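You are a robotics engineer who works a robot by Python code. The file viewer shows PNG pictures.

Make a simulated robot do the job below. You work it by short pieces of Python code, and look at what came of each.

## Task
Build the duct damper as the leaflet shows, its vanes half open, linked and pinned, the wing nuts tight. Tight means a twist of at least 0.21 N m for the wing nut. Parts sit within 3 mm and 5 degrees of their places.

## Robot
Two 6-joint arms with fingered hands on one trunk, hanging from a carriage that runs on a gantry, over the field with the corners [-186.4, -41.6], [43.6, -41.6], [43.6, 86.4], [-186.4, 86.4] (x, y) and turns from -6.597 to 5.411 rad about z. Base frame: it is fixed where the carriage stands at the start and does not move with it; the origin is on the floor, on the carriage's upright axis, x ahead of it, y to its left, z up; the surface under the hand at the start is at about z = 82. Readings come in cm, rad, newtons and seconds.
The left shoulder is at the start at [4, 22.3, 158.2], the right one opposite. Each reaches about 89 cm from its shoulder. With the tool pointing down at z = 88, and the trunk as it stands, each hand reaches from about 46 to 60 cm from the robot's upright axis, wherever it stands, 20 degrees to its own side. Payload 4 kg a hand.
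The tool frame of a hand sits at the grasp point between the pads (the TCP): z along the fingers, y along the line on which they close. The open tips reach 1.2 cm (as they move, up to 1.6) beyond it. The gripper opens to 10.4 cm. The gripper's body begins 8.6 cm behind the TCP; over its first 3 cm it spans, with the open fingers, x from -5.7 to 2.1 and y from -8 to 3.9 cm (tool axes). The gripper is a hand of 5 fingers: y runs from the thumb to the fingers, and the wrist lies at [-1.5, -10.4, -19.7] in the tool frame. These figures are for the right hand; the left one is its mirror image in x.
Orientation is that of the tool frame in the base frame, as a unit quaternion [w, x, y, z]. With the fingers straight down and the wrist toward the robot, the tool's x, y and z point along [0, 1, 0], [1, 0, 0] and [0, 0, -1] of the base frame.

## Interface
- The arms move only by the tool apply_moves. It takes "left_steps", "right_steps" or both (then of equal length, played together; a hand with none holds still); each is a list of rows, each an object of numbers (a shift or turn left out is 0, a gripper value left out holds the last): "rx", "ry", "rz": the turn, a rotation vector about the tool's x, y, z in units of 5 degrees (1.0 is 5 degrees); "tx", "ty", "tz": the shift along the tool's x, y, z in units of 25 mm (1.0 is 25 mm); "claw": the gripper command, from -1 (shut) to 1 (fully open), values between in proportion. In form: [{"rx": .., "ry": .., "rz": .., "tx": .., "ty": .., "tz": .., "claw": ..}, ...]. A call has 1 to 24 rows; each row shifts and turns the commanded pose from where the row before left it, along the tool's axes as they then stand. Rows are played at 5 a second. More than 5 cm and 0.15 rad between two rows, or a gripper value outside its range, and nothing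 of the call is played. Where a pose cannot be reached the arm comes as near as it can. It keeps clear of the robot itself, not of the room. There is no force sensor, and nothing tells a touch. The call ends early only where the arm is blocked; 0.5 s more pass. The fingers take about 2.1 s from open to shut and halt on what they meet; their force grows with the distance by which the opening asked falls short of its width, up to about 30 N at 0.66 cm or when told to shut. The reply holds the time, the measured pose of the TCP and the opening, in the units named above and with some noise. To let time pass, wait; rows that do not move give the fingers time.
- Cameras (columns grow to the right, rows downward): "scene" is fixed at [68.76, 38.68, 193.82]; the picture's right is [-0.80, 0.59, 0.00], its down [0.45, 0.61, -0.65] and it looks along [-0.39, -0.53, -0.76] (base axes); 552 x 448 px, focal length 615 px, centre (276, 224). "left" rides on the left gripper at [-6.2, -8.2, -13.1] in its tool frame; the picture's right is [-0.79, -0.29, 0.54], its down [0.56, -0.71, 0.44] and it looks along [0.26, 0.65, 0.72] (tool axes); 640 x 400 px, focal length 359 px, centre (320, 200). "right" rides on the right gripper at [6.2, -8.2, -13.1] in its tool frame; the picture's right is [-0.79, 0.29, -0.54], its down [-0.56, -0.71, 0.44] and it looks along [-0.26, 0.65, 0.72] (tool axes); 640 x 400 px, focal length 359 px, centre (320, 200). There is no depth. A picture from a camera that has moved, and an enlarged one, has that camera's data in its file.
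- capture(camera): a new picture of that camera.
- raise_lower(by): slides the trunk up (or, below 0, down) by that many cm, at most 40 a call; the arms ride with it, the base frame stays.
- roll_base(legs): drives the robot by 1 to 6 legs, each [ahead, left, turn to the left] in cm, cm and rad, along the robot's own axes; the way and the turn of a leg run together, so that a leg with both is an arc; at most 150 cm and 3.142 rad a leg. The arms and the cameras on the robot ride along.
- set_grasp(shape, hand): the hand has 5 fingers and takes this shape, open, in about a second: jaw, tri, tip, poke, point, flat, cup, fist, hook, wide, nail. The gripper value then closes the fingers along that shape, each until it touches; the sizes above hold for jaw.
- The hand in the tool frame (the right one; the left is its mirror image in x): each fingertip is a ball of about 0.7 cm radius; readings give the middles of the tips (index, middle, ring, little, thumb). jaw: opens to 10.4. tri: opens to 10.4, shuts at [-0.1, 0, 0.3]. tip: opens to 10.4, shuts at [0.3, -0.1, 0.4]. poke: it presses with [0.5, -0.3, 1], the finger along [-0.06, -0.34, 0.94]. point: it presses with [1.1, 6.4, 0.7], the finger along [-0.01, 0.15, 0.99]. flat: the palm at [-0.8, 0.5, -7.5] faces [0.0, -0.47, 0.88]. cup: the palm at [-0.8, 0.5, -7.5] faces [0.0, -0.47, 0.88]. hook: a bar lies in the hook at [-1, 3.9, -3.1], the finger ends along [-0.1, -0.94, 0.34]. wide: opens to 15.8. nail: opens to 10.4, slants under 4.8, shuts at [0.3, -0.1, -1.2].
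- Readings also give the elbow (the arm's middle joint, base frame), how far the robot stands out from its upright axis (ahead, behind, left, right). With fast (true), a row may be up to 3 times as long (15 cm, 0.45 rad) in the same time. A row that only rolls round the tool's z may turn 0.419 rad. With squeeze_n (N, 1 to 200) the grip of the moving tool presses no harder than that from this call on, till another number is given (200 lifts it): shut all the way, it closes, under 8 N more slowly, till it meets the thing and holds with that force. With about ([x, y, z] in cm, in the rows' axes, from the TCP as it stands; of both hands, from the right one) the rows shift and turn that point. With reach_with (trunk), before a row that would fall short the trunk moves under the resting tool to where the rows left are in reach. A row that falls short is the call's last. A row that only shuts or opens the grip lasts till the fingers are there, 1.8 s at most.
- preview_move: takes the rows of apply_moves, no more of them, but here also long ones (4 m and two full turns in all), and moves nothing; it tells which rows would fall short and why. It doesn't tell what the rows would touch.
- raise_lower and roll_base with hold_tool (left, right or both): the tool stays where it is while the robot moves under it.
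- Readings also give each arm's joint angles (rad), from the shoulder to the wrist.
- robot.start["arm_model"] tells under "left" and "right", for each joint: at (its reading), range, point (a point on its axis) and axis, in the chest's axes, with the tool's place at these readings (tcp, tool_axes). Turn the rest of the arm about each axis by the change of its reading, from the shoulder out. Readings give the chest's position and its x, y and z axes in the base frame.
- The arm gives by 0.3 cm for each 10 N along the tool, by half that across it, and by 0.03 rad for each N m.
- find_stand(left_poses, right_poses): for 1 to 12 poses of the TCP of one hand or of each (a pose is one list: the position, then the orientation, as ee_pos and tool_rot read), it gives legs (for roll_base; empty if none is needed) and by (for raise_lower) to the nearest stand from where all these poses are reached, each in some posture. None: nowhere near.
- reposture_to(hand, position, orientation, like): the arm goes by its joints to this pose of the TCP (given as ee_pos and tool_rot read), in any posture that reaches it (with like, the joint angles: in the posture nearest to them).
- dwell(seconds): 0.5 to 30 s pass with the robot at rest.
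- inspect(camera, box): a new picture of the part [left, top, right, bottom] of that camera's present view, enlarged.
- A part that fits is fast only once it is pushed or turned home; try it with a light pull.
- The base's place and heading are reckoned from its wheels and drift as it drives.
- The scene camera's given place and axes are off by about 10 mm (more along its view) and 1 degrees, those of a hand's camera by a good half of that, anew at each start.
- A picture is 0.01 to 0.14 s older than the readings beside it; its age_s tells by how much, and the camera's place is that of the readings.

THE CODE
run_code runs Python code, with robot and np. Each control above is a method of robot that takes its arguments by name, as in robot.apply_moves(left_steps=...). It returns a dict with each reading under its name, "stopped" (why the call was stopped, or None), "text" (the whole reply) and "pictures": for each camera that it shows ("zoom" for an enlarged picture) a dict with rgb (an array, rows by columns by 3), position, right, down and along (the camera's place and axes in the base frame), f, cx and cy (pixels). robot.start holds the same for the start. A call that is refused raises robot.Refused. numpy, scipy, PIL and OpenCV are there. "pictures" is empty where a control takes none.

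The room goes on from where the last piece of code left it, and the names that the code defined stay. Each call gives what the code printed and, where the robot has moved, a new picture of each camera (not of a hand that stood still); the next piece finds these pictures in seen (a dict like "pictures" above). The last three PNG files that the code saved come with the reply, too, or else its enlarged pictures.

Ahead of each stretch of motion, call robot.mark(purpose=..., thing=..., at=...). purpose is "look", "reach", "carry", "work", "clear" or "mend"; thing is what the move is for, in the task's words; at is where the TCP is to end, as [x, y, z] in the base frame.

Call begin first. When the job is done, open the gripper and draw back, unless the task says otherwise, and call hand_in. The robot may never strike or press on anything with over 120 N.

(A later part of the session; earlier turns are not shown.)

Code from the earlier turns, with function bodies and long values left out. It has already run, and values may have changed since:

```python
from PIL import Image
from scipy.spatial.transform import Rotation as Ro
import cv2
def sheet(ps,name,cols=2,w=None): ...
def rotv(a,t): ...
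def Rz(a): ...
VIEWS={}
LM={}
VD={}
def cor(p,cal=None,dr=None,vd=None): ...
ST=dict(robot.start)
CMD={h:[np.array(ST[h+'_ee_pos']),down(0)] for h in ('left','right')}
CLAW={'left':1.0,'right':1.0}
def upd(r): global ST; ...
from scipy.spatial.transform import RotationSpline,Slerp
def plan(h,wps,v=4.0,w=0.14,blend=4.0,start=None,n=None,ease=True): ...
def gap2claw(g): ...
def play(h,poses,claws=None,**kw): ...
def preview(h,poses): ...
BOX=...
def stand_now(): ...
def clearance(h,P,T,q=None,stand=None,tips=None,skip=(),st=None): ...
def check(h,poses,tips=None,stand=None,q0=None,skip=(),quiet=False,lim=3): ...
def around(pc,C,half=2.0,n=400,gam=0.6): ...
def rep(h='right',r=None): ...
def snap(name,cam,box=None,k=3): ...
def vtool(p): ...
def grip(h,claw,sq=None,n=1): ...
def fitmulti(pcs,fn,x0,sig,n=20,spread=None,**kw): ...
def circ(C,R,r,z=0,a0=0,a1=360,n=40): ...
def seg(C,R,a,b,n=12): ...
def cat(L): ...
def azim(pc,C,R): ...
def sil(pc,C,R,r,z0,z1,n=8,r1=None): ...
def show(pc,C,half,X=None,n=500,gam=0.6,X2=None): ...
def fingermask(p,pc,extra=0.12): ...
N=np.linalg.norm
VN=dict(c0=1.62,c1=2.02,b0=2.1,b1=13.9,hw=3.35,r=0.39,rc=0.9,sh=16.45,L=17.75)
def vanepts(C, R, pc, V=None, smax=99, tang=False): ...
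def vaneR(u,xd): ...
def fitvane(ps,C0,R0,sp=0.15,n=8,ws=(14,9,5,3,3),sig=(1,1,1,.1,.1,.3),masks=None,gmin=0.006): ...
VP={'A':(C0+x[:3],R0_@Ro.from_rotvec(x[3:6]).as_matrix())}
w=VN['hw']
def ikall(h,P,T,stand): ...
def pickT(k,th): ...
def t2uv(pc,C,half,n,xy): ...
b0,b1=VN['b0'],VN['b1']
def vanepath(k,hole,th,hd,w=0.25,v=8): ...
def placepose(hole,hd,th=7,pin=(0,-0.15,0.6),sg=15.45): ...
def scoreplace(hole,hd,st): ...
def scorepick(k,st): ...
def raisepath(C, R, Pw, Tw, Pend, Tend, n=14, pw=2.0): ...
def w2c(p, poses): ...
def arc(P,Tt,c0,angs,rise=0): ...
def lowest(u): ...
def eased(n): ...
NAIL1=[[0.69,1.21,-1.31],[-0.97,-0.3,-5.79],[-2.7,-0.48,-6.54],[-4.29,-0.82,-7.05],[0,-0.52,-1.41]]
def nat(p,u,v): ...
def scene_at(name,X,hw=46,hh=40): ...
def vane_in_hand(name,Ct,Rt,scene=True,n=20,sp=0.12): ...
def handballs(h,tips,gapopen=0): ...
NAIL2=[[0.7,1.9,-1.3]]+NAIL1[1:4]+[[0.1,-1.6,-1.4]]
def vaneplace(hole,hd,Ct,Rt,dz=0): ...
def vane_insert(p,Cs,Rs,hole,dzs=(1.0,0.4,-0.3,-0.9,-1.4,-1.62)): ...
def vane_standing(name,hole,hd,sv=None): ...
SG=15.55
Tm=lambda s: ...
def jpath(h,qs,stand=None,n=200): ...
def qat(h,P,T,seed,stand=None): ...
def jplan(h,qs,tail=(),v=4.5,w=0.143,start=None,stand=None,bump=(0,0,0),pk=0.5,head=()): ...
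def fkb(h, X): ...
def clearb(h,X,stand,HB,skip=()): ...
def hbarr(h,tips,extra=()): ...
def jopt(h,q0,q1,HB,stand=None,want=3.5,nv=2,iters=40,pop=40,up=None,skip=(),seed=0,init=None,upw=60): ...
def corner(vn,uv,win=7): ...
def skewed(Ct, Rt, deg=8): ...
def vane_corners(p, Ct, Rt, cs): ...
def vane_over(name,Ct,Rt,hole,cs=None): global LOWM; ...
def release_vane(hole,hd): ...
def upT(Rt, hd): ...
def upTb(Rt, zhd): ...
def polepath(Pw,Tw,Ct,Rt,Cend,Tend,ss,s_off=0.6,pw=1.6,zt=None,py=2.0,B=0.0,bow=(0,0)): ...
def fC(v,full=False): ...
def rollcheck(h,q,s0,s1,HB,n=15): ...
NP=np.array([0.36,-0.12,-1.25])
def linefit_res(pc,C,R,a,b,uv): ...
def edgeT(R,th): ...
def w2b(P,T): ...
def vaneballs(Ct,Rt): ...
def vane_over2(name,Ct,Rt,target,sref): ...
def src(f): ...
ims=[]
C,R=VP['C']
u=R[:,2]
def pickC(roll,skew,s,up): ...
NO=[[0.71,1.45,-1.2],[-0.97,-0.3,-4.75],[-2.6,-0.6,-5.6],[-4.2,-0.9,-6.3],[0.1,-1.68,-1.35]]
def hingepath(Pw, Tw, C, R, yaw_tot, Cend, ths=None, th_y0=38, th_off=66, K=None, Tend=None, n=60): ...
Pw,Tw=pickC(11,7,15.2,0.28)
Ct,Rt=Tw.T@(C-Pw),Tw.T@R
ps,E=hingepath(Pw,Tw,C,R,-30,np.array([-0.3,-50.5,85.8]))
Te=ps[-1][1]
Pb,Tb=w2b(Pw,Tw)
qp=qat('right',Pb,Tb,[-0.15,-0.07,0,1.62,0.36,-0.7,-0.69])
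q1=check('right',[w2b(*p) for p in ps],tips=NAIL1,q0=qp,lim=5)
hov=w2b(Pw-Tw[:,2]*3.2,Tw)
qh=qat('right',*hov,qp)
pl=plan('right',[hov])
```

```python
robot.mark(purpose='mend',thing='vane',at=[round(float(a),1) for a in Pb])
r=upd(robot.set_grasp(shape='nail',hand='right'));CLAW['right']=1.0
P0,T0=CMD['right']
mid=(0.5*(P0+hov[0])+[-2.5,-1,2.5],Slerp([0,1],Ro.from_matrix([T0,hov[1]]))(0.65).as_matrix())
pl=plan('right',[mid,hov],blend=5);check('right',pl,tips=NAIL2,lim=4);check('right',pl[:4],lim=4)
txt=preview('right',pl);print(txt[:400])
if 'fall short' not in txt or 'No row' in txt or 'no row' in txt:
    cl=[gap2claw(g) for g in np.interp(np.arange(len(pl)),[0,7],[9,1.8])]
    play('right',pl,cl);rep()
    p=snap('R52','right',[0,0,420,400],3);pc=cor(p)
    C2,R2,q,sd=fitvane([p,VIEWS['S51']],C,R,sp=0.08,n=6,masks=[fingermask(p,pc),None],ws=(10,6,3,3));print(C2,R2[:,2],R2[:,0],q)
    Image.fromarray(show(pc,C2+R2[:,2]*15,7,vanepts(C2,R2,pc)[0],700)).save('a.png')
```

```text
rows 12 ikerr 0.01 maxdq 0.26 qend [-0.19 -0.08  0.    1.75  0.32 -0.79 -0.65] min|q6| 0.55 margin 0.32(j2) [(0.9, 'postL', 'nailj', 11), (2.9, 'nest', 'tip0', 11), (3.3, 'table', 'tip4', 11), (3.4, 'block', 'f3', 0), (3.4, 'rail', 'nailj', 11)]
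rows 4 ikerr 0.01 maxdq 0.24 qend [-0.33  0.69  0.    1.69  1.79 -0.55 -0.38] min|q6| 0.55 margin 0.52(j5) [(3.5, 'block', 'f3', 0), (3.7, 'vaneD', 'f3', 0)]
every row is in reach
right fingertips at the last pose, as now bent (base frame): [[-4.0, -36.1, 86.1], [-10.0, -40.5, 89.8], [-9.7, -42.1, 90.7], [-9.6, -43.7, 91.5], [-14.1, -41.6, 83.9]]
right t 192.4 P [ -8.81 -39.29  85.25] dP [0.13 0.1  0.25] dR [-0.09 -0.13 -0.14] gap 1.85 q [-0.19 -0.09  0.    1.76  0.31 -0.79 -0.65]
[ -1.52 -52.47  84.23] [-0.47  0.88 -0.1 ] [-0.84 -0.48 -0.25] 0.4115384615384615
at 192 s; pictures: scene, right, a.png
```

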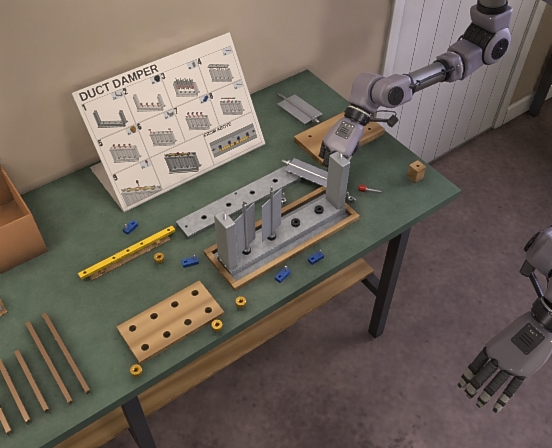

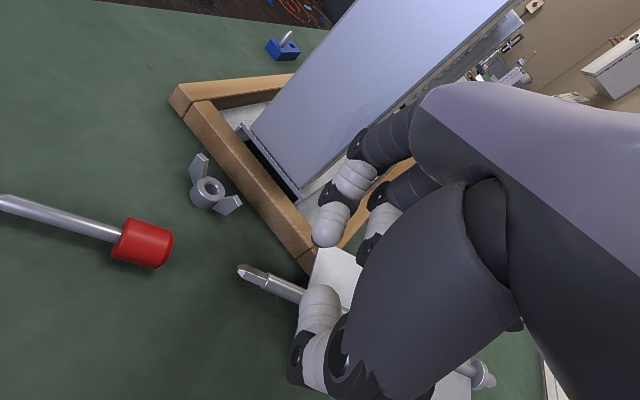

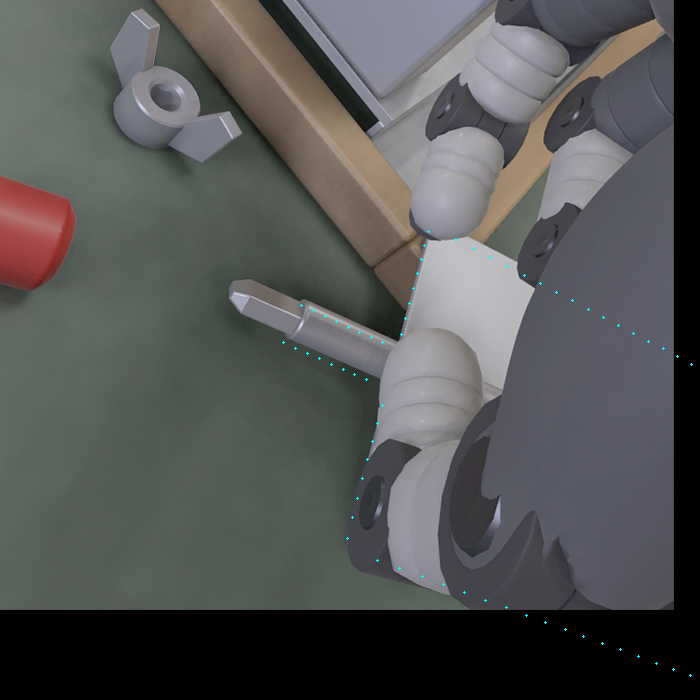

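```python
C,R=VP['C'];u=R[:,2]
X=cat([cat(sil(pc,C,R,0.39,14.0,16.45,14)),circ(C,R,0.39,16.45,n=24),seg(C,R,[-w,0,b1],[w,0,b1],24),seg(C,R,[0,0,17.74],[0,0,17.76],2)])[0]
im1=show(pc,C+u*15.8,3.0,X,700)
pc50=cor(VIEWS['R50'])
X=cat([cat(sil(pc50,C,R,0.39,14.0,16.45,14)),circ(C,R,0.39,16.45,n=24),seg(C,R,[-w,0,b1],[w,0,b1],24),seg(C,R,[0,0,17.74],[0,0,17.76],2)])[0]
im2=show(pc50,C+u*15.8,3.0,X,700)
sheet([im1,im2],'a.png');print(vtool(p)[0],VD.get('R52'),VD.get('R50'),p['P'],p['cmd'][0],ST['right_fingertips'])
```

```text
[ -8.89 -39.33  85.25] None None [ -8.81 -39.29  85.25] [ -8.93 -39.39  84.99] [[0.71, 1.39, -1.22], [-1.05, -0.37, -4.7], [-2.61, -0.74, -5.55], [-4.21, -0.97, -6.22], [0.13, -1.75, -1.3]]
at 192 s; pictures: a.png
```

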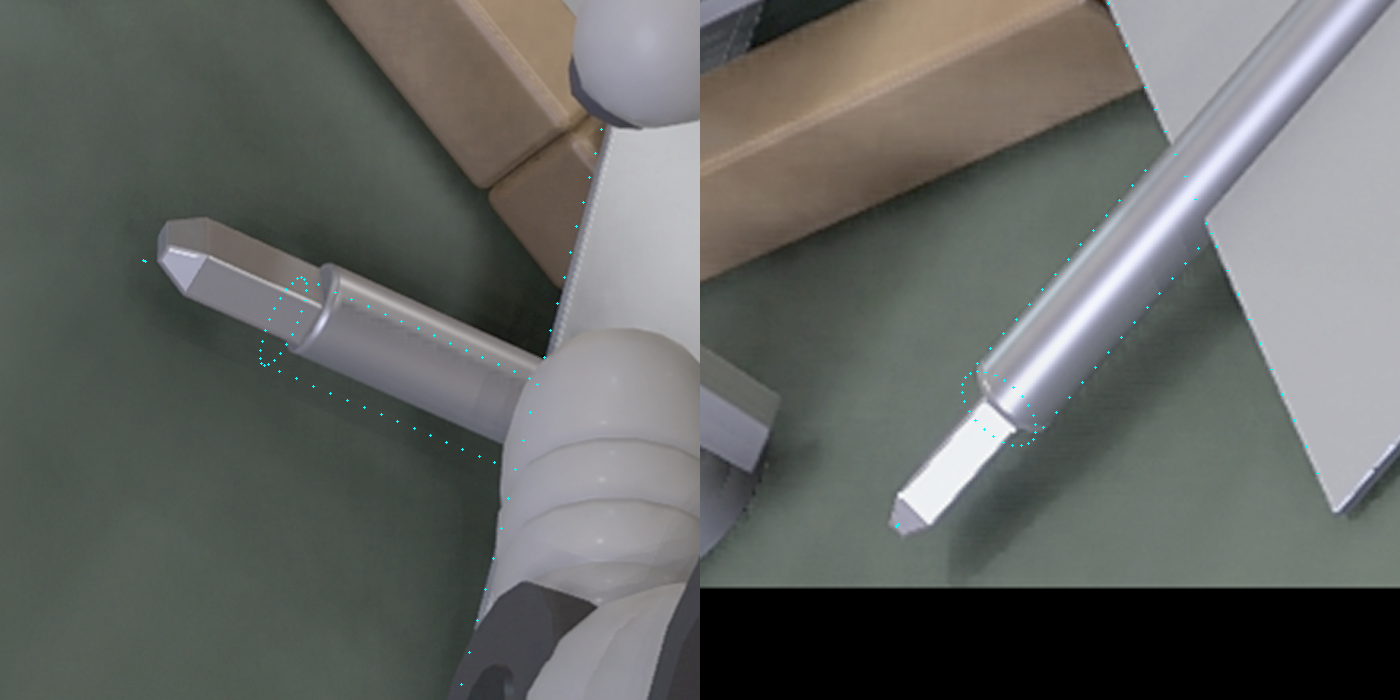

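```python
def unshow(pc,Cc,half,n,uv):
    im,off,s=around(pc,np.array(Cc,float),half,n,0.6);return (uv[0]+.5)/s+off[0]-.5,(uv[1]+.5)/s+off[1]-.5
def rayd(pc,uv):
    d=pc['along']+(uv[0]+.5-pc['cx'])/pc['f']*pc['right']+(uv[1]+.5-pc['cy'])/pc['f']*pc['down'];return d/N(d)
def tri2(o):
    A=sum(np.eye(3)-np.outer(d,d) for c,d in o);b_=sum((np.eye(3)-np.outer(d,d))@c for c,d in o);X=np.linalg.solve(A,b_)
    return X,[round(float(N(np.cross(X-c,d))),2) for c,d in o]
Cc=C+u*15.8
for nm,a,b_ in (('tip',(163,245),(203,525)),('step',(312,310),(309,398))):
    o=[(pc['position'],rayd(pc,unshow(pc,Cc,3.0,700,a))),(pc50['position'],rayd(pc50,unshow(pc50,Cc,3.0,700,b_)))]
    X,e=tri2(o);print(nm,X,e,'rel model',R.T@(X-C))
    c,d=o[0];s_=17.75 if nm=='tip' else 16.35;zz=(C+u*s_)[2];X=c+d*(zz-c[2])/d[2];print('  at model z',X,X-(C+u*s_))
```

```text
tip [ -9.91 -36.92  82.51] [0.11, 0.11] rel model [-0.09 -0.02 17.7 ]
  at model z [ -9.76 -36.92  82.5 ] [0.25 0.   0.  ]
step [ -9.25 -38.15  82.7 ] [0.1, 0.1] rel model [-0.08  0.03 16.3 ]
  at model z [ -9.07 -38.15  82.65] [ 0.27 -0.01  0.  ]
at 192 s; pictures: none, as the robot has not moved
```

```python
Cv=C+[0.26,0,0]
Pw,Tw=pickC(11,7,15.15,0.27);Pw=Pw+[0.26,0,0]
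tgt=w2c(p,[(Pw,Tw)])[0];print(tgt[0],CMD['right'][0])
robot.mark(purpose='mend',thing='vane',at=[round(float(a),1) for a in tgt[0]])
pl=plan('right',[(tgt[0]-tgt[1][:,2]*1.5,tgt[1]),tgt],v=1.3,blend=1);play('right',pl);rep()
p=snap('R53','right',[60,100,420,400],3);pc=cor(p);P,Tt=vtool(p)
X=cat([cat(sil(pc,Cv,R,0.36,14.0,16.33,14)),circ(Cv,R,0.36,16.33,n=24),seg(Cv,R,[-w,0,b1],[w,0,b1],24),seg(Cv,R,[0,0,17.70],[0,0,17.72],2)])[0]
print('NP world',P+Tt@NP,'in vane',R.T@(P+Tt@NP-Cv),ST['right_fingertips'])
Image.fromarray(show(pc,Cv+u*15.5,3.0,X,700)).save('a.png')
```

```text
[ -8.08 -39.52  81.61] [ -8.93 -39.39  84.99]
right t 193.6 P [ -7.89 -39.43  82.12] dP [0.2  0.09 0.51] dR [-0.02 -0.47 -0.27] gap 1.79 q [-0.15 -0.07  0.    1.62  0.36 -0.7  -0.69]
NP world [ -8.49 -39.19  83.28] in vane [-0.13  0.49 15.09] [[0.69, 1.53, -1.19], [-1.05, -0.37, -4.7], [-2.61, -0.73, -5.57], [-4.18, -0.92, -6.13], [0.09, -1.73, -1.28]]
at 194 s; pictures: scene, right, a.png
```

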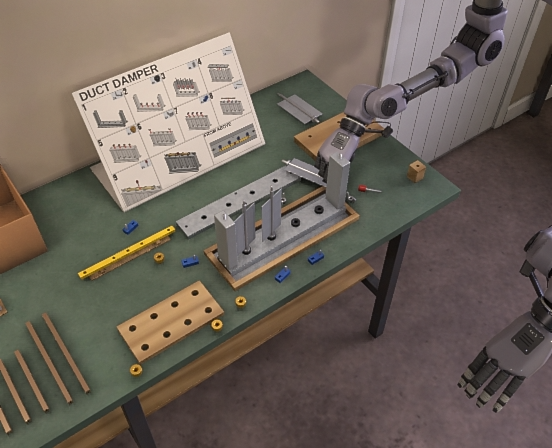

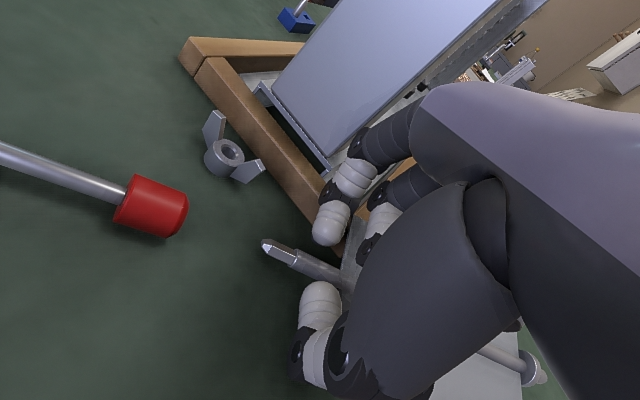

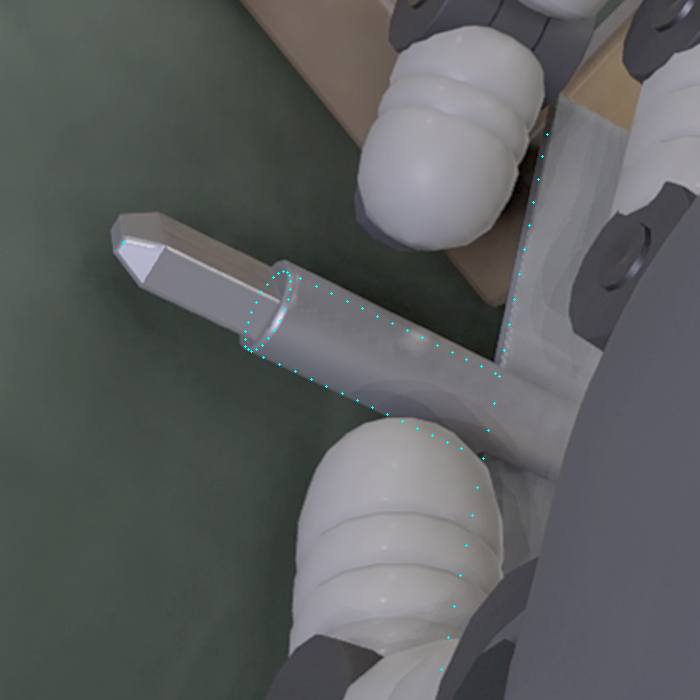

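```python
P0,T0=CMD['right']
play('right',[(P0-T0[:,1]*0.25,T0)]);grip('right',-1,sq=6);rep()
p=snap('R54','right',[60,100,420,400],3);pc=cor(p);P,Tt=vtool(p)
X=cat([cat(sil(pc,Cv,R,0.36,14.0,16.33,14)),circ(Cv,R,0.36,16.33,n=24),seg(Cv,R,[-w,0,b1],[w,0,b1],24),seg(Cv,R,[0,0,17.70],[0,0,17.72],2)])[0]
print('NP world',P+Tt@NP,'in vane',R.T@(P+Tt@NP-Cv),ST['right_fingertips'])
sv=snap('S54','scene',[255,140,390,225],4);sp=cor(sv)
sheet([show(pc,Cv+u*15.5,3.0,X,600),show(sp,C+u*4,6,vanepts(C,R,sp)[0],600)],'a.png')
```

```text
right t 195.6 P [ -8.22 -39.55  81.91] dP [0.09 0.06 0.35] dR [-0.07 -0.32 -0.4 ] gap 0.42 q [-0.15 -0.07  0.    1.62  0.37 -0.69 -0.69]
NP world [ -8.82 -39.31  83.07] in vane [ 0.26  0.38 15.16] [[0.59, 0.61, -1.17], [-0.99, -0.44, -5.04], [-2.57, -0.66, -6.01], [-4.22, -0.86, -6.54], [0.12, -1.11, -1.34]]
at 196 s; pictures: scene, right, a.png
```

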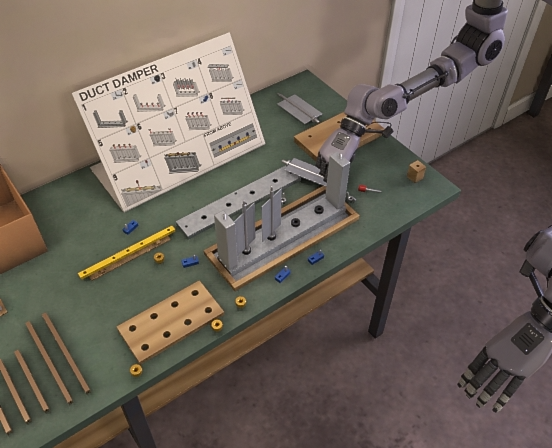

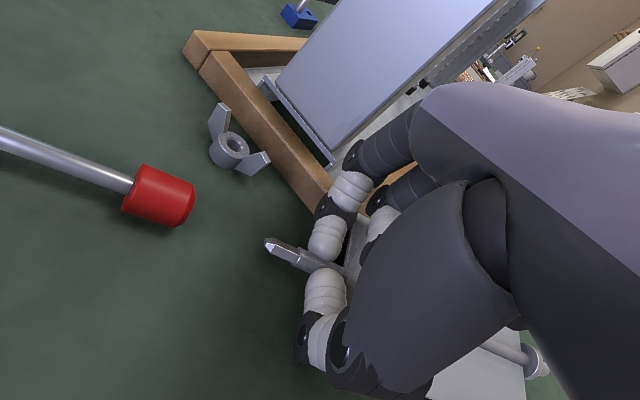

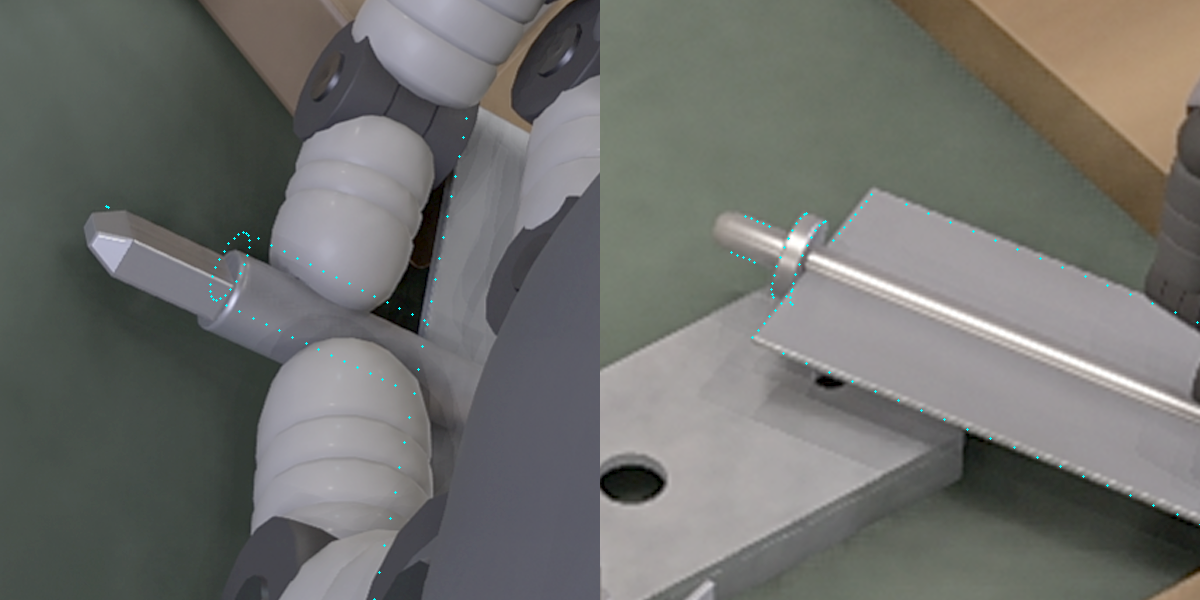

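```python
G=P+Tt@np.array([0.36,-0.25,-0.85])          # where the shaft sits in the pinch
Cc_=C.copy();uu=(G-Cc_)/N(G-Cc_);Rr_=vaneR(uu,R[:,0]);print(uu,N(G-Cc_))
P54,T54,p54=P.copy(),Tt.copy(),p
CtC,RtC=Tt.T@(Cc_-P),Tt.T@Rr_
e0=np.degrees(np.arcsin(uu[2]));ths=e0+(32-e0)*eased(8)
ps,E=hingepath(P54,T54,Cc_,Rr_,-34,np.array([-0.3,-50.5,85.8]),ths=ths);pl=w2c(p54,ps)
check('right',pl,tips=NAIL1,lim=2)
robot.mark(purpose='carry',thing='vane',at=[round(float(a),1) for a in w2b(LM['g3']+[-0.3,-1,13.5],Tt)[0]])
play('right',pl);rep()
p=snap('R55','right',[180,130,640,400],3);pc=cor(p);P,Tt=vtool(p);print(ST['right_fingertips'])
Cn,Rn=P+Tt@CtC,Tt@RtC
sv=snap('S55','scene',[255,120,390,225],4);sp=cor(sv)
sheet([show(pc,Cn+Rn[:,2]*15.5,3.0,vanepts(Cn,Rn,pc)[0],500),show(sp,Cn+Rn[:,2]*5,7,vanepts(Cn,Rn,sp)[0],500)],'a.png')
```

```text
[-0.49  0.86 -0.11] 15.051082406499297
rows 8 ikerr 0.00 maxdq 0.12 qend [ 0.01  0.29  0.    1.64  1.07 -1.13 -0.31] min|q6| 0.75 margin 0.36(j2) [(0.7, 'nest', 'nailj', 0), (0.7, 'table', 'tip4', 0), (1.3, 'postL', 'nailj', 0), (1.5, 'rail', 'nailj', 0)]
right t 197.7 P [ -7.38 -41.31  90.24] dP [-0.05  0.02  0.32] dR [ 0.07 -0.15  0.04] gap 0.37 q [ 0.01  0.29  0.    1.65  1.07 -1.13 -0.3 ]
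[[0.59, 0.61, -1.17], [-1.02, -0.3, -5.75], [-2.76, -0.58, -6.48], [-4.32, -0.65, -7.02], [0.09, -1.08, -1.19]]
at 198 s; pictures: scene, right, a.png
```

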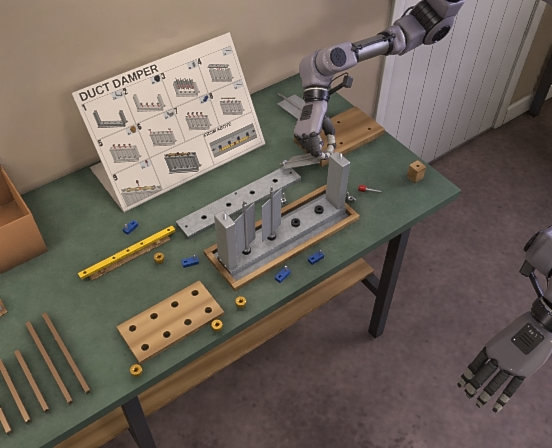

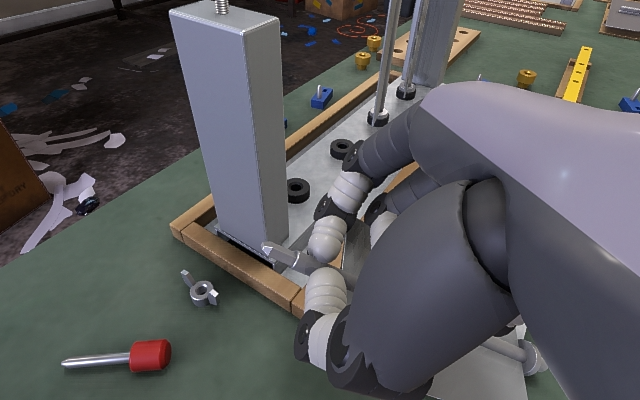

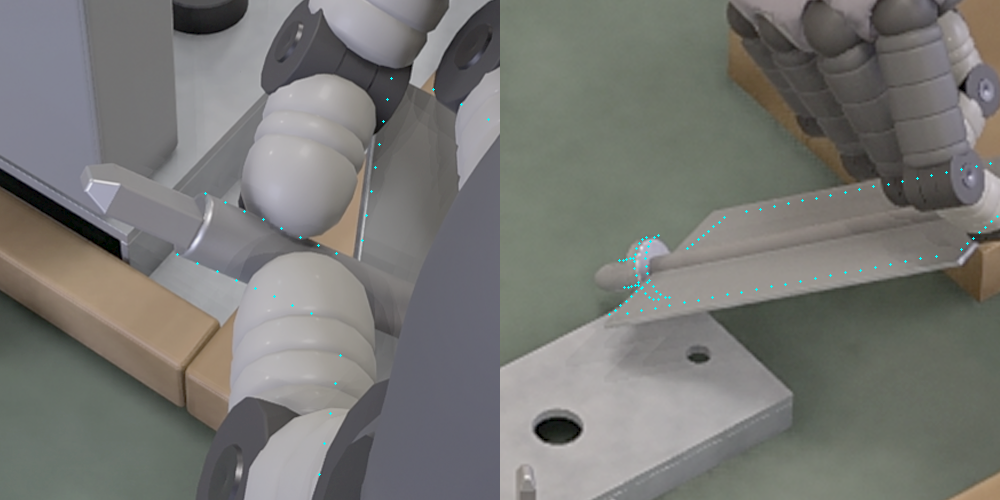

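```python
def fit_lowscene(sp,C0,R0,sg,smax=11,n=30,top=.08):
    G0=C0+R0[:,2]*sg
    def pose(x):
        R=R0@Ro.from_rotvec(x[3:6]).as_matrix();return G0+x[:3]-R[:,2]*sg,R
    X,_=vanepts(C0,R0,sp);M=(X-C0)@R0[:,2]<smax
    def low(x,pc):
        X,Tn=vanepts(*pose(x),pc);return X[M],Tn[M]
    x,q,sd=fitmulti([sp],low,np.zeros(6),[top,top,top,.06,.06,.3],n=n,spread=[.03,.03,.03,.02,.02,.12],ws=(10,6,3,3),gmin=0.005)
    return (*pose(x),q,x)
Cs,Rs,q,x=fit_lowscene(sp,Cn,Rn,15.05,13);print(q,x,Cs,Rs[:,2],Rs[:,0],'u_t',Tt.T@Rs[:,2],'elev',np.degrees(np.arcsin(Rs[2,2])))
nv=np.array([0,0,1.])-Rs[:,2]*Rs[2,2];nv/=N(nv);print('rim',Cs+1.59*Rs[:,2]-0.9*nv,'corner',Cs+Rs@[-w,0,b0],Cs+Rs@[w,0,b0])
sheet([show(pc,Cs+Rs[:,2]*5,7,vanepts(Cs,Rs,pc)[0],500),show(sp,Cs+Rs[:,2]*5,7,vanepts(Cs,Rs,sp)[0],500)],'a.png')
```

```text
0.7916666666666666 [ 0.04  0.03 -0.05  0.01  0.03  0.08] [ -0.78 -52.47  83.3 ] [-0.46  0.72  0.52] [-0.88 -0.44 -0.16] u_t [ 0.99 -0.17  0.02] elev 31.105120142434217
rim [ -1.76 -50.93  83.35] corner [  1.28 -49.45  84.94] [ -4.76 -52.48  83.82]
at 198 s; pictures: a.png
```

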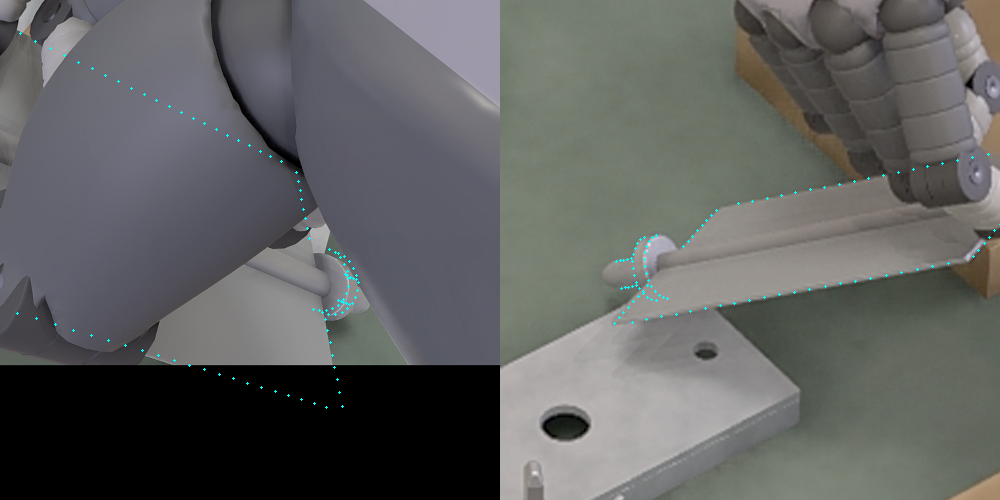

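```python
CtC,RtC=Tt.T@(Cs-P),Tt.T@Rs;p55=p
ths=np.linspace(31.1,90,16)[1:]
ps,E=hingepath(P,Tt,Cs,Rs,-30,np.array([0.6,-49.2,86.2]),ths=ths,th_y0=36,th_off=68)
Te=ps[-1][1];print('end hd',np.degrees(np.arctan2(Te[1,2],Te[0,2])),Te[:,2])
T3=upTb(RtC,68);P3=LM['g3']+[0,0,1.3]-T3@CtC;print('hd',np.degrees(np.arctan2(T3[1,2],T3[0,2])),P3)
wps=w2c(p55,ps+[(0.5*(ps[-1][0]+P3)+[0,0,0.8],Slerp([0,1],Ro.from_matrix([Te,T3]))(0.6).as_matrix()),(P3,T3)])
pl=plan('right',wps,v=2.8,w=0.11,blend=0.0)
check('right',pl,tips=NAIL1,lim=4)
print(np.array([a+t@CtC for a,t in pl]).round(1).tolist())
print(preview('right',pl)[:200])
```

```text
end hd 80.01530117029375 [0.17 0.98 0.02]
hd 66.68668494681917 [  9.12 -32.69 101.09]
rows 19 ikerr 0.00 maxdq 0.12 qend [ 0.21  0.07  0.    1.38  1.45 -0.59  0.31] min|q6| 0.59 margin 0.48(j2) [(3.1, 'vane2', 'f2', 18), (3.7, 'shaft2', 'nailj', 18), (3.9, 'leaf9', 'wrist', 8)]
[[-0.7, -52.5, 82.9], [-0.7, -52.5, 82.7], [-0.8, -52.4, 82.5], [-0.9, -52.4, 82.3], [-1.0, -52.4, 82.2], [-1.1, -52.3, 82.0], [-1.2, -52.3, 82.0], [-1.2, -52.1, 82.3], [-1.1, -51.7, 83.0], [-0.6, -51.0, 84.0], [0.2, -49.9, 85.2], [1.3, -48.0, 86.0], [2.5, -45.6, 86.3], [3.7, -43.2, 86.6], [4.9, -40.8, 86.7], [6.2, -38.4, 86.5], [7.4, -36.0, 86.3], [8.3, -34.2, 86.2], [8.8, -33.4, 86.1]]
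every row is in reach
right fingertips at the last pose, as now bent (base frame): [[9.4, -34.2, 101.6], [6.6, -37.9, 100.1], [5.8, -38.3, 98.4], [5.2, -38.6, 96.9], [7.8, -33.6, 101.4]]
at 198 s; pictures: scene
```

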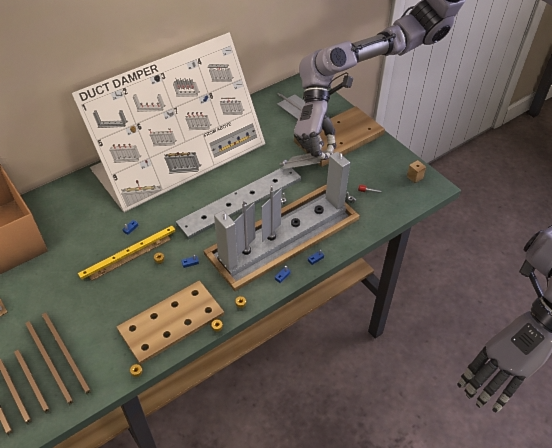

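```python
ps,E=hingepath(P,Tt,Cs,Rs,-30,np.array([-0.7,-51.2,85.9]),ths=ths,th_y0=36,th_off=67)
Te=ps[-1][1]
wps=w2c(p55,ps+[(0.5*(ps[-1][0]+P3)+[0,0,1.0],Slerp([0,1],Ro.from_matrix([Te,T3]))(0.6).as_matrix()),(P3,T3)])
pl=plan('right',wps,v=2.6,w=0.105,blend=0.0);check('right',pl,tips=NAIL1,lim=3)
print('blade hd',np.degrees(np.arctan2(*(T3@RtC)[[1,0],0])))
play('right',pl);rep();print(ST['right_fingertips'])
p=snap('R56','right',[180,60,640,400],3);pc=cor(p);P,Tt=vtool(p)
Cn,Rn=P+Tt@CtC,Tt@RtC
sv=scene_at('S56',Cn+Rn[:,2]*7,46,46);sp=cor(sv)
Cs,Rs,q,x=fit_lowscene(sp,Cn,Rn,15.05,10);print(q,x,Cs,Rs[:,2],Rs[:,0],'to bush',LM['g3']-Cs)
sheet([show(pc,Cs+Rs[:,2]*15.5,3.0,vanepts(Cs,Rs,pc)[0],400),show(pc,Cs+Rs[:,2]*1,4,vanepts(Cs,Rs,pc)[0],400),show(sp,Cs+Rs[:,2]*7,9,vanepts(Cs,Rs,sp)[0],400),show(sp,Cs+Rs[:,2]*1,3.5,vanepts(Cs,Rs,sp)[0],400)],'a.png',cols=2)
```

```text
rows 21 ikerr 0.00 maxdq 0.11 qend [ 0.21  0.07  0.    1.38  1.45 -0.59  0.31] min|q6| 0.59 margin 0.48(j2) []
blade hd 158.0
right t 202.4 P [  9.3  -32.76 101.15] dP [ 0.04 -0.06  0.38] dR [ 0.08 -0.06  0.03] gap 0.36 q [ 0.2   0.07  0.    1.39  1.44 -0.59  0.33]
[[0.59, 0.61, -1.17], [-1.02, -0.3, -5.75], [-2.76, -0.58, -6.48], [-4.32, -0.65, -7.02], [-0.01, -1.0, -1.33]]
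0.6428571428571429 [-0.01  0.    0.    0.03  0.05 -0.  ] [  9.29 -34.06  86.48] [-0.04  0.04  1.  ] [-0.93  0.37 -0.05] to bush [-0.63  0.69 -1.39]
at 202 s; pictures: scene, right, a.png
```

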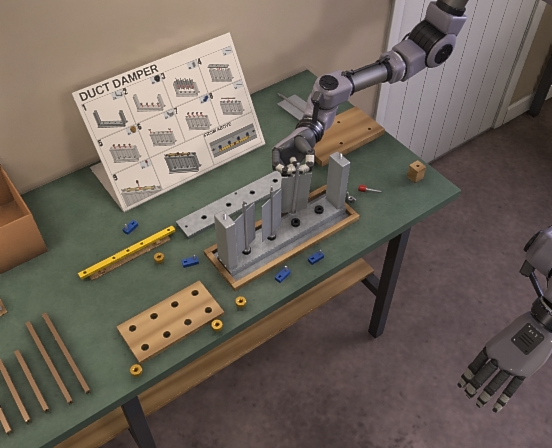

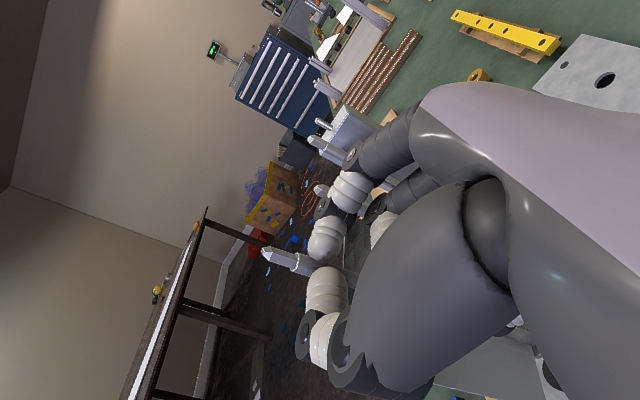

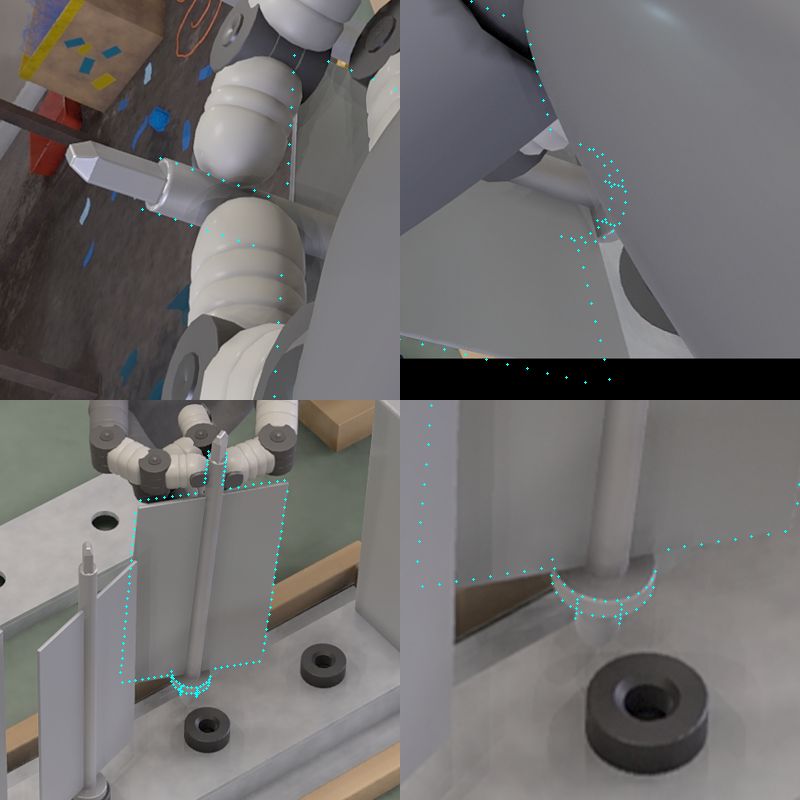

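```python
from matplotlib.path import Path as _P
```

```text
Traceback (most recent call last):
  File "code131", line 1, in <module>
    from matplotlib.path import Path as _P
ModuleNotFoundError: No module named 'matplotlib'
at 202 s; pictures: none, as the robot has not moved
```

```python
def polymask(p,polys):
    M=np.zeros(p['rgb'].shape[:2],np.uint8)
    for pg in polys: cv2.fillPoly(M,[np.array([nat(p,*q_) for q_ in pg]).round().astype(np.int32)],1)
    def m(uv):
        i=np.clip(uv.round().astype(int),0,[M.shape[1]-1,M.shape[0]-1]);ins=(uv[:,0]>2)&(uv[:,1]>2)&(uv[:,0]<M.shape[1]-3)&(uv[:,1]<M.shape[0]-3)
        return ~((M[i[:,1],i[:,0]]>0)&ins)
    return m
VN.update(r=0.37,sh=16.33)
mk=polymask(p,[[(436,386),(515,333),(524,338),(560,398),(436,398)],[(255,235),(308,250),(305,278),(255,262)],[(342,238),(352,240),(348,268),(340,266)]])
G0=Cs+Rs[:,2]*15.05;C0,R0=Cs.copy(),Rs.copy()
def pose_(x):
    R=R0@Ro.from_rotvec(x[3:6]).as_matrix();return G0+x[:3]-R[:,2]*15.05,R
def fn_(x,pc):
    C,R=pose_(x);L=[vanepts(C,R,pc)]
    if pc is not sp: L+=[seg(C,R,[sx*w,0,b0],[sx*0.9,0,b0],20) for sx in (-1,1)]+[circ(C,R,0.37,16.33,azim(pc,C,R)-60,azim(pc,C,R)+60,10)]
    return cat(L)
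x,q,sd=fitmulti([pc,sp],fn_,np.zeros(6),[.15,.15,.15,.05,.05,.2],n=12,spread=[.05,.05,.05,.012,.012,.04],ws=(16,10,6,3,3),masks=[mk,None],gmin=0.005)
Cs,Rs=pose_(x);print(q,x,sd,Cs,Rs[:,2].round(3).tolist(),'to bush',LM['g3']-Cs)
sheet([show(pc,Cs+Rs[:,2]*15.5,3.0,vanepts(Cs,Rs,pc)[0],400),show(pc,Cs+Rs[:,2]*3+Rs[:,0]*1.5,4,vanepts(Cs,Rs,pc)[0],400),show(sp,Cs+Rs[:,2]*14,5,vanepts(Cs,Rs,sp)[0],400),show(sp,Cs+Rs[:,2]*1,4,vanepts(Cs,Rs,sp)[0],400)],'a.png',cols=2)
```

```text
0.33548387096774196 [-0.    0.07 -0.12  0.01 -0.    0.02] [0.02 0.02 0.01 0.   0.   0.01] [  9.2  -34.13  86.37] [-0.031, 0.05, 0.998] to bush [-0.55  0.76 -1.27]
at 202 s; pictures: a.png
```

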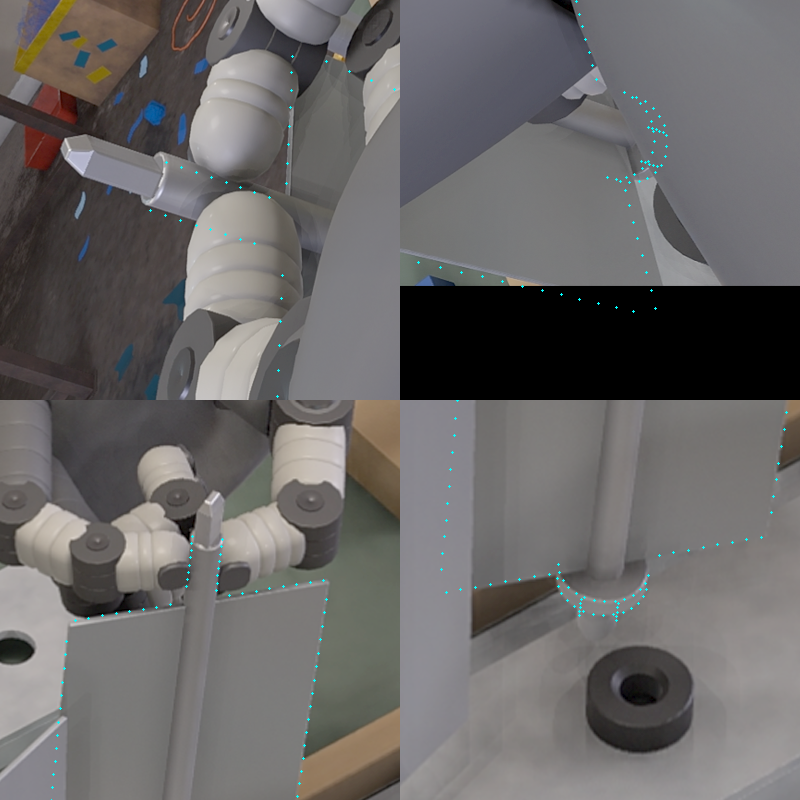

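```python
Cs=np.array([9.24,-34.10,86.42]);p56=p
CtC,RtC=Tt.T@(Cs-P),Tt.T@Rs
ins=vane_insert(p56,Cs,Rs,'h3',dzs=(0.9,0.3))
pl=plan('right',ins,v=0.7,blend=0.5);play('right',pl);rep()
p=snap('R57','right',[180,60,640,400],3);pc=cor(p);P,Tt=vtool(p)
Cn,Rn=P+Tt@CtC,Tt@RtC
sv=scene_at('S57',Cn+Rn[:,2]*8,46,46);sp=cor(sv)
Cs,Rs,q,x=fit_lowscene(sp,Cn,Rn,15.05,17);print(q,x,Cs,Rs[:,2].round(3).tolist(),Rs[:,0],'to bush',LM['g3']-Cs,'pred',Cn)
sheet([show(pc,Cs+Rs[:,2]*3+Rs[:,0]*1.5,4,vanepts(Cs,Rs,pc)[0],400),show(sp,Cs+Rs[:,2]*7,9,vanepts(Cs,Rs,sp)[0],400),show(sp,Cs+Rs[:,2]*0.5,2.2,None,400)],'a.png',cols=3)
```

```text
right t 203.3 P [  9.17 -32.77 100.07] dP [ 0.05 -0.06  0.28] dR [ 0.06  0.13 -0.15] gap 0.36 q [ 0.21  0.08  0.    1.35  1.49 -0.6   0.33]
0.823076923076923 [-0.02 -0.04  0.04  0.01  0.    0.01] [  8.57 -33.54  85.35] [0.004, 0.009, 1.0] [-0.94  0.35  0.  ] to bush [ 0.09  0.17 -0.25] pred [  8.61 -33.38  85.31]
at 203 s; pictures: scene, right, a.png
```

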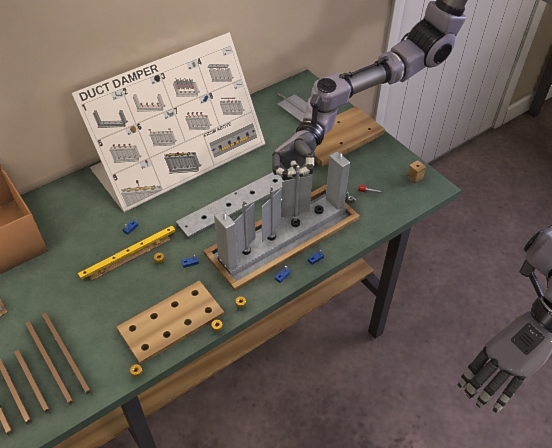

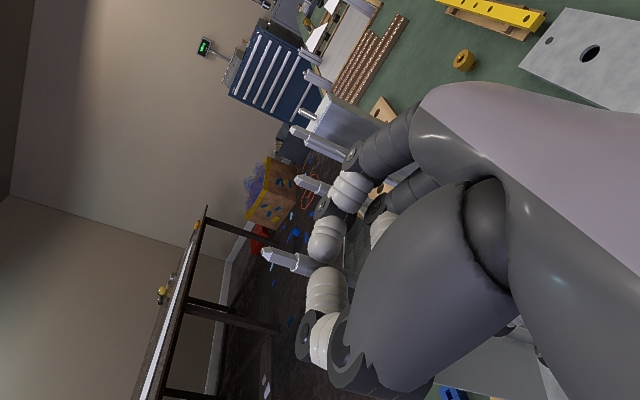

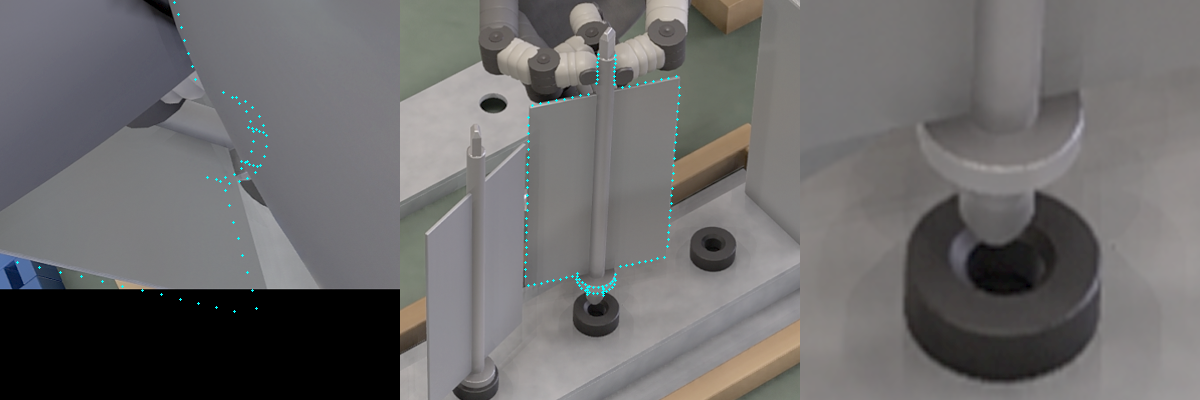

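```python
Cm=0.65*Cs+0.35*Cn;Rm=vaneR([0.003,0.006,1],Rs[:,0])
ins=vane_insert(p,Cm,Rm,'h3',dzs=(0.0,-0.4,-0.9,-1.35,-1.6))
play('right',ins);rep()
p=snap('R58','right',[180,160,420,400],3);P,Tt=vtool(p)
Cq,Rq,im=vane_standing('S58','h3',160);sp=cor(VIEWS['S58'])
sheet([im,show(sp,LM['g3']+[0,0,.5],2.2,None,450)],'a.png')
```

```text
right t 204.7 P [  9.15 -32.69  98.29] dP [-0.   -0.01  0.33] dR [ 0.01 -0.05  0.02] gap 0.36 q [ 0.24  0.09  0.    1.25  1.63 -0.6   0.19]
h3 q 0.82 dz 0.00 top off [ 0.04 -0.07] hd 159.6
at 205 s; pictures: scene, right, a.png
```

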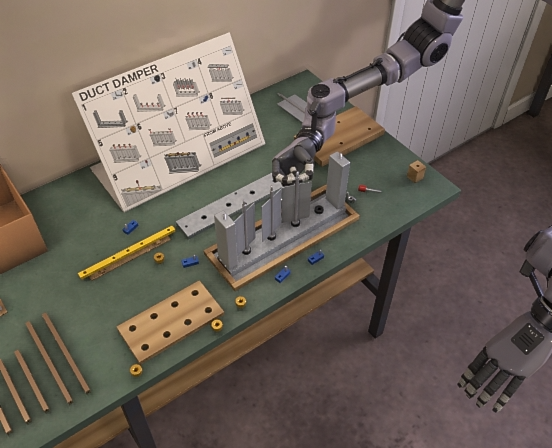

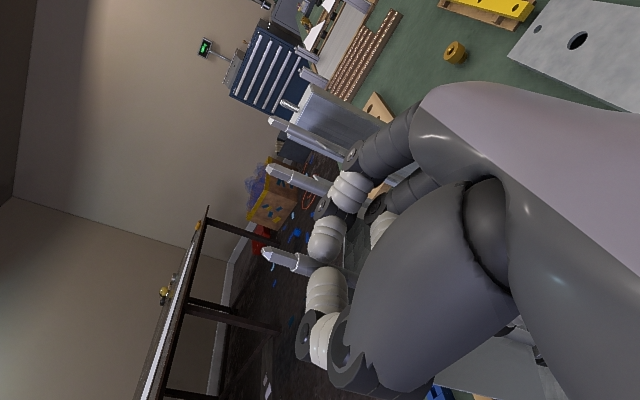

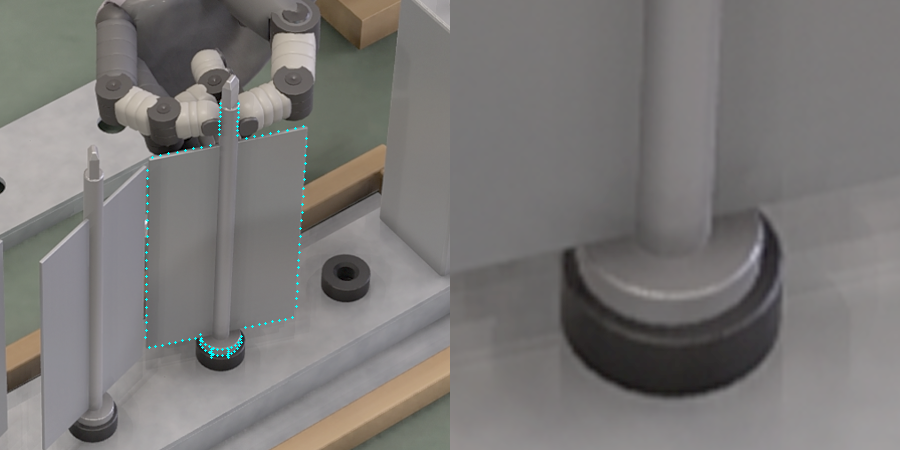

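```python
g=LM['g3'];hd=160;c_,s_=abs(np.cos(np.radians(hd)))*3.45,abs(np.sin(np.radians(hd)))*3.45+0.2
BOX['vane3']=(g-[c_,s_,0],g+[c_,s_,12.4]);BOX['shaft3']=(g-[.4,.4,0],g+[.4,.4,16.2])
CD,RD=VP['D'];uD=RD[:,2]
def pickD(th,skew,s,zn):
    T=pickT('D',th)@rotv([0,0,1],np.radians(skew));X=CD+uD*s;X[2]=zn
    return X-T@NP,T
for th in (-2,0,2,4):
    Pw,Tw=pickD(th,7,15.35,82.68);Pb,Tb=w2b(Pw,Tw)
    qs_=[q for q in ikall('right',Pb,Tb,stand_now()) if q[5]<0]
    print(th,qs_,clearance('right',Pb,Tb,qs_[0],stand_now(),tips=NO,skip=('vaneD',))[:3])
Pw,Tw=pickD(1,7,15.35,82.68);hovD=w2b(Pw+[0,0,3.3],Tw)
P0,T0=CMD['right'];back=-T0[:,2]*[1,1,0];back/=N(back)
qh=qat('right',*hovD,qs_[0]);Pk=P0+back*4.5+[0,0,2];qk=qat('right',Pk,T0,ST['right_joint angles'])
Q=jopt('right',qk,qh,hbarr('right',NO),want=4)
pl=jplan('right',Q,head=[(P0+back*1.5+[0,0,0.4],T0),(Pk,T0)])
check('right',pl,tips=NO,lim=4);print(preview('right',pl)[:100])
print(np.array([a for a,t in pl]).round(0).tolist())
```

```text
-2 [array([-0.28,  0.71,  0.  ,  1.37,  0.87, -0.5 , -0.22])] [(-0.1, 'table', 'tip0'), (2.4, 'wall', 'palm'), (9.7, 'leaf1', 'nailj')]
0 [array([-0.27,  0.73,  0.  ,  1.36,  0.95, -0.52, -0.27])] [(-0.1, 'table', 'tip0'), (2.1, 'wall', 'palm'), (9.7, 'leaf1', 'nailj')]
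2 [array([-0.26,  0.74,  0.  ,  1.34,  1.04, -0.53, -0.31])] [(-0.1, 'table', 'tip0'), (1.6, 'wall', 'wrist'), (9.6, 'leaf10', 'nailj')]
4 [array([-0.24,  0.75,  0.  ,  1.32,  1.12, -0.55, -0.36])] [(-0.1, 'table', 'tip0'), (0.8, 'wall', 'wrist'), (9.6, 'leaf10', 'nailj')]
jopt cost 17.9 min slack 0.0 path [[7.0, -37.0, 100.0], [4.0, -42.0, 99.0], [-0.0, -47.0, 98.0], [-5.0, -51.0, 97.0], [-9.0, -56.0, 95.0], [-12.0, -62.0, 92.0], [-15.0, -69.0, 88.0]]
rows 15 ikerr 0.01 maxdq 0.11 qend [-0.35  0.81  0.    1.48  0.94 -0.52 -0.13] min|q6| 0.52 margin 0.54(j2) [(1.1, 'vane3', 'tip4', 0), (1.4, 'vaneD', 'tip0', 14), (1.9, 'shaft3', 'tip4', 0), (1.9, 'wall', 'wrist', 14), (3.2, 'table', 'tip0', 14)]
every row is in reach
right fingertips at the last pose, as now bent (base frame): [[-18.0, -74.9, 8
[[8.0, -35.0, 99.0], [6.0, -39.0, 100.0], [4.0, -42.0, 99.0], [1.0, -45.0, 98.0], [-1.0, -48.0, 98.0], [-4.0, -50.0, 97.0], [-6.0, -53.0, 96.0], [-8.0, -55.0, 95.0], [-10.0, -57.0, 94.0], [-12.0, -61.0, 92.0], [-13.0, -64.0, 90.0], [-15.0, -68.0, 88.0], [-16.0, -72.0, 87.0], [-18.0, -74.0, 85.0], [-19.0, -76.0, 85.0]]
at 205 s; pictures: scene
```

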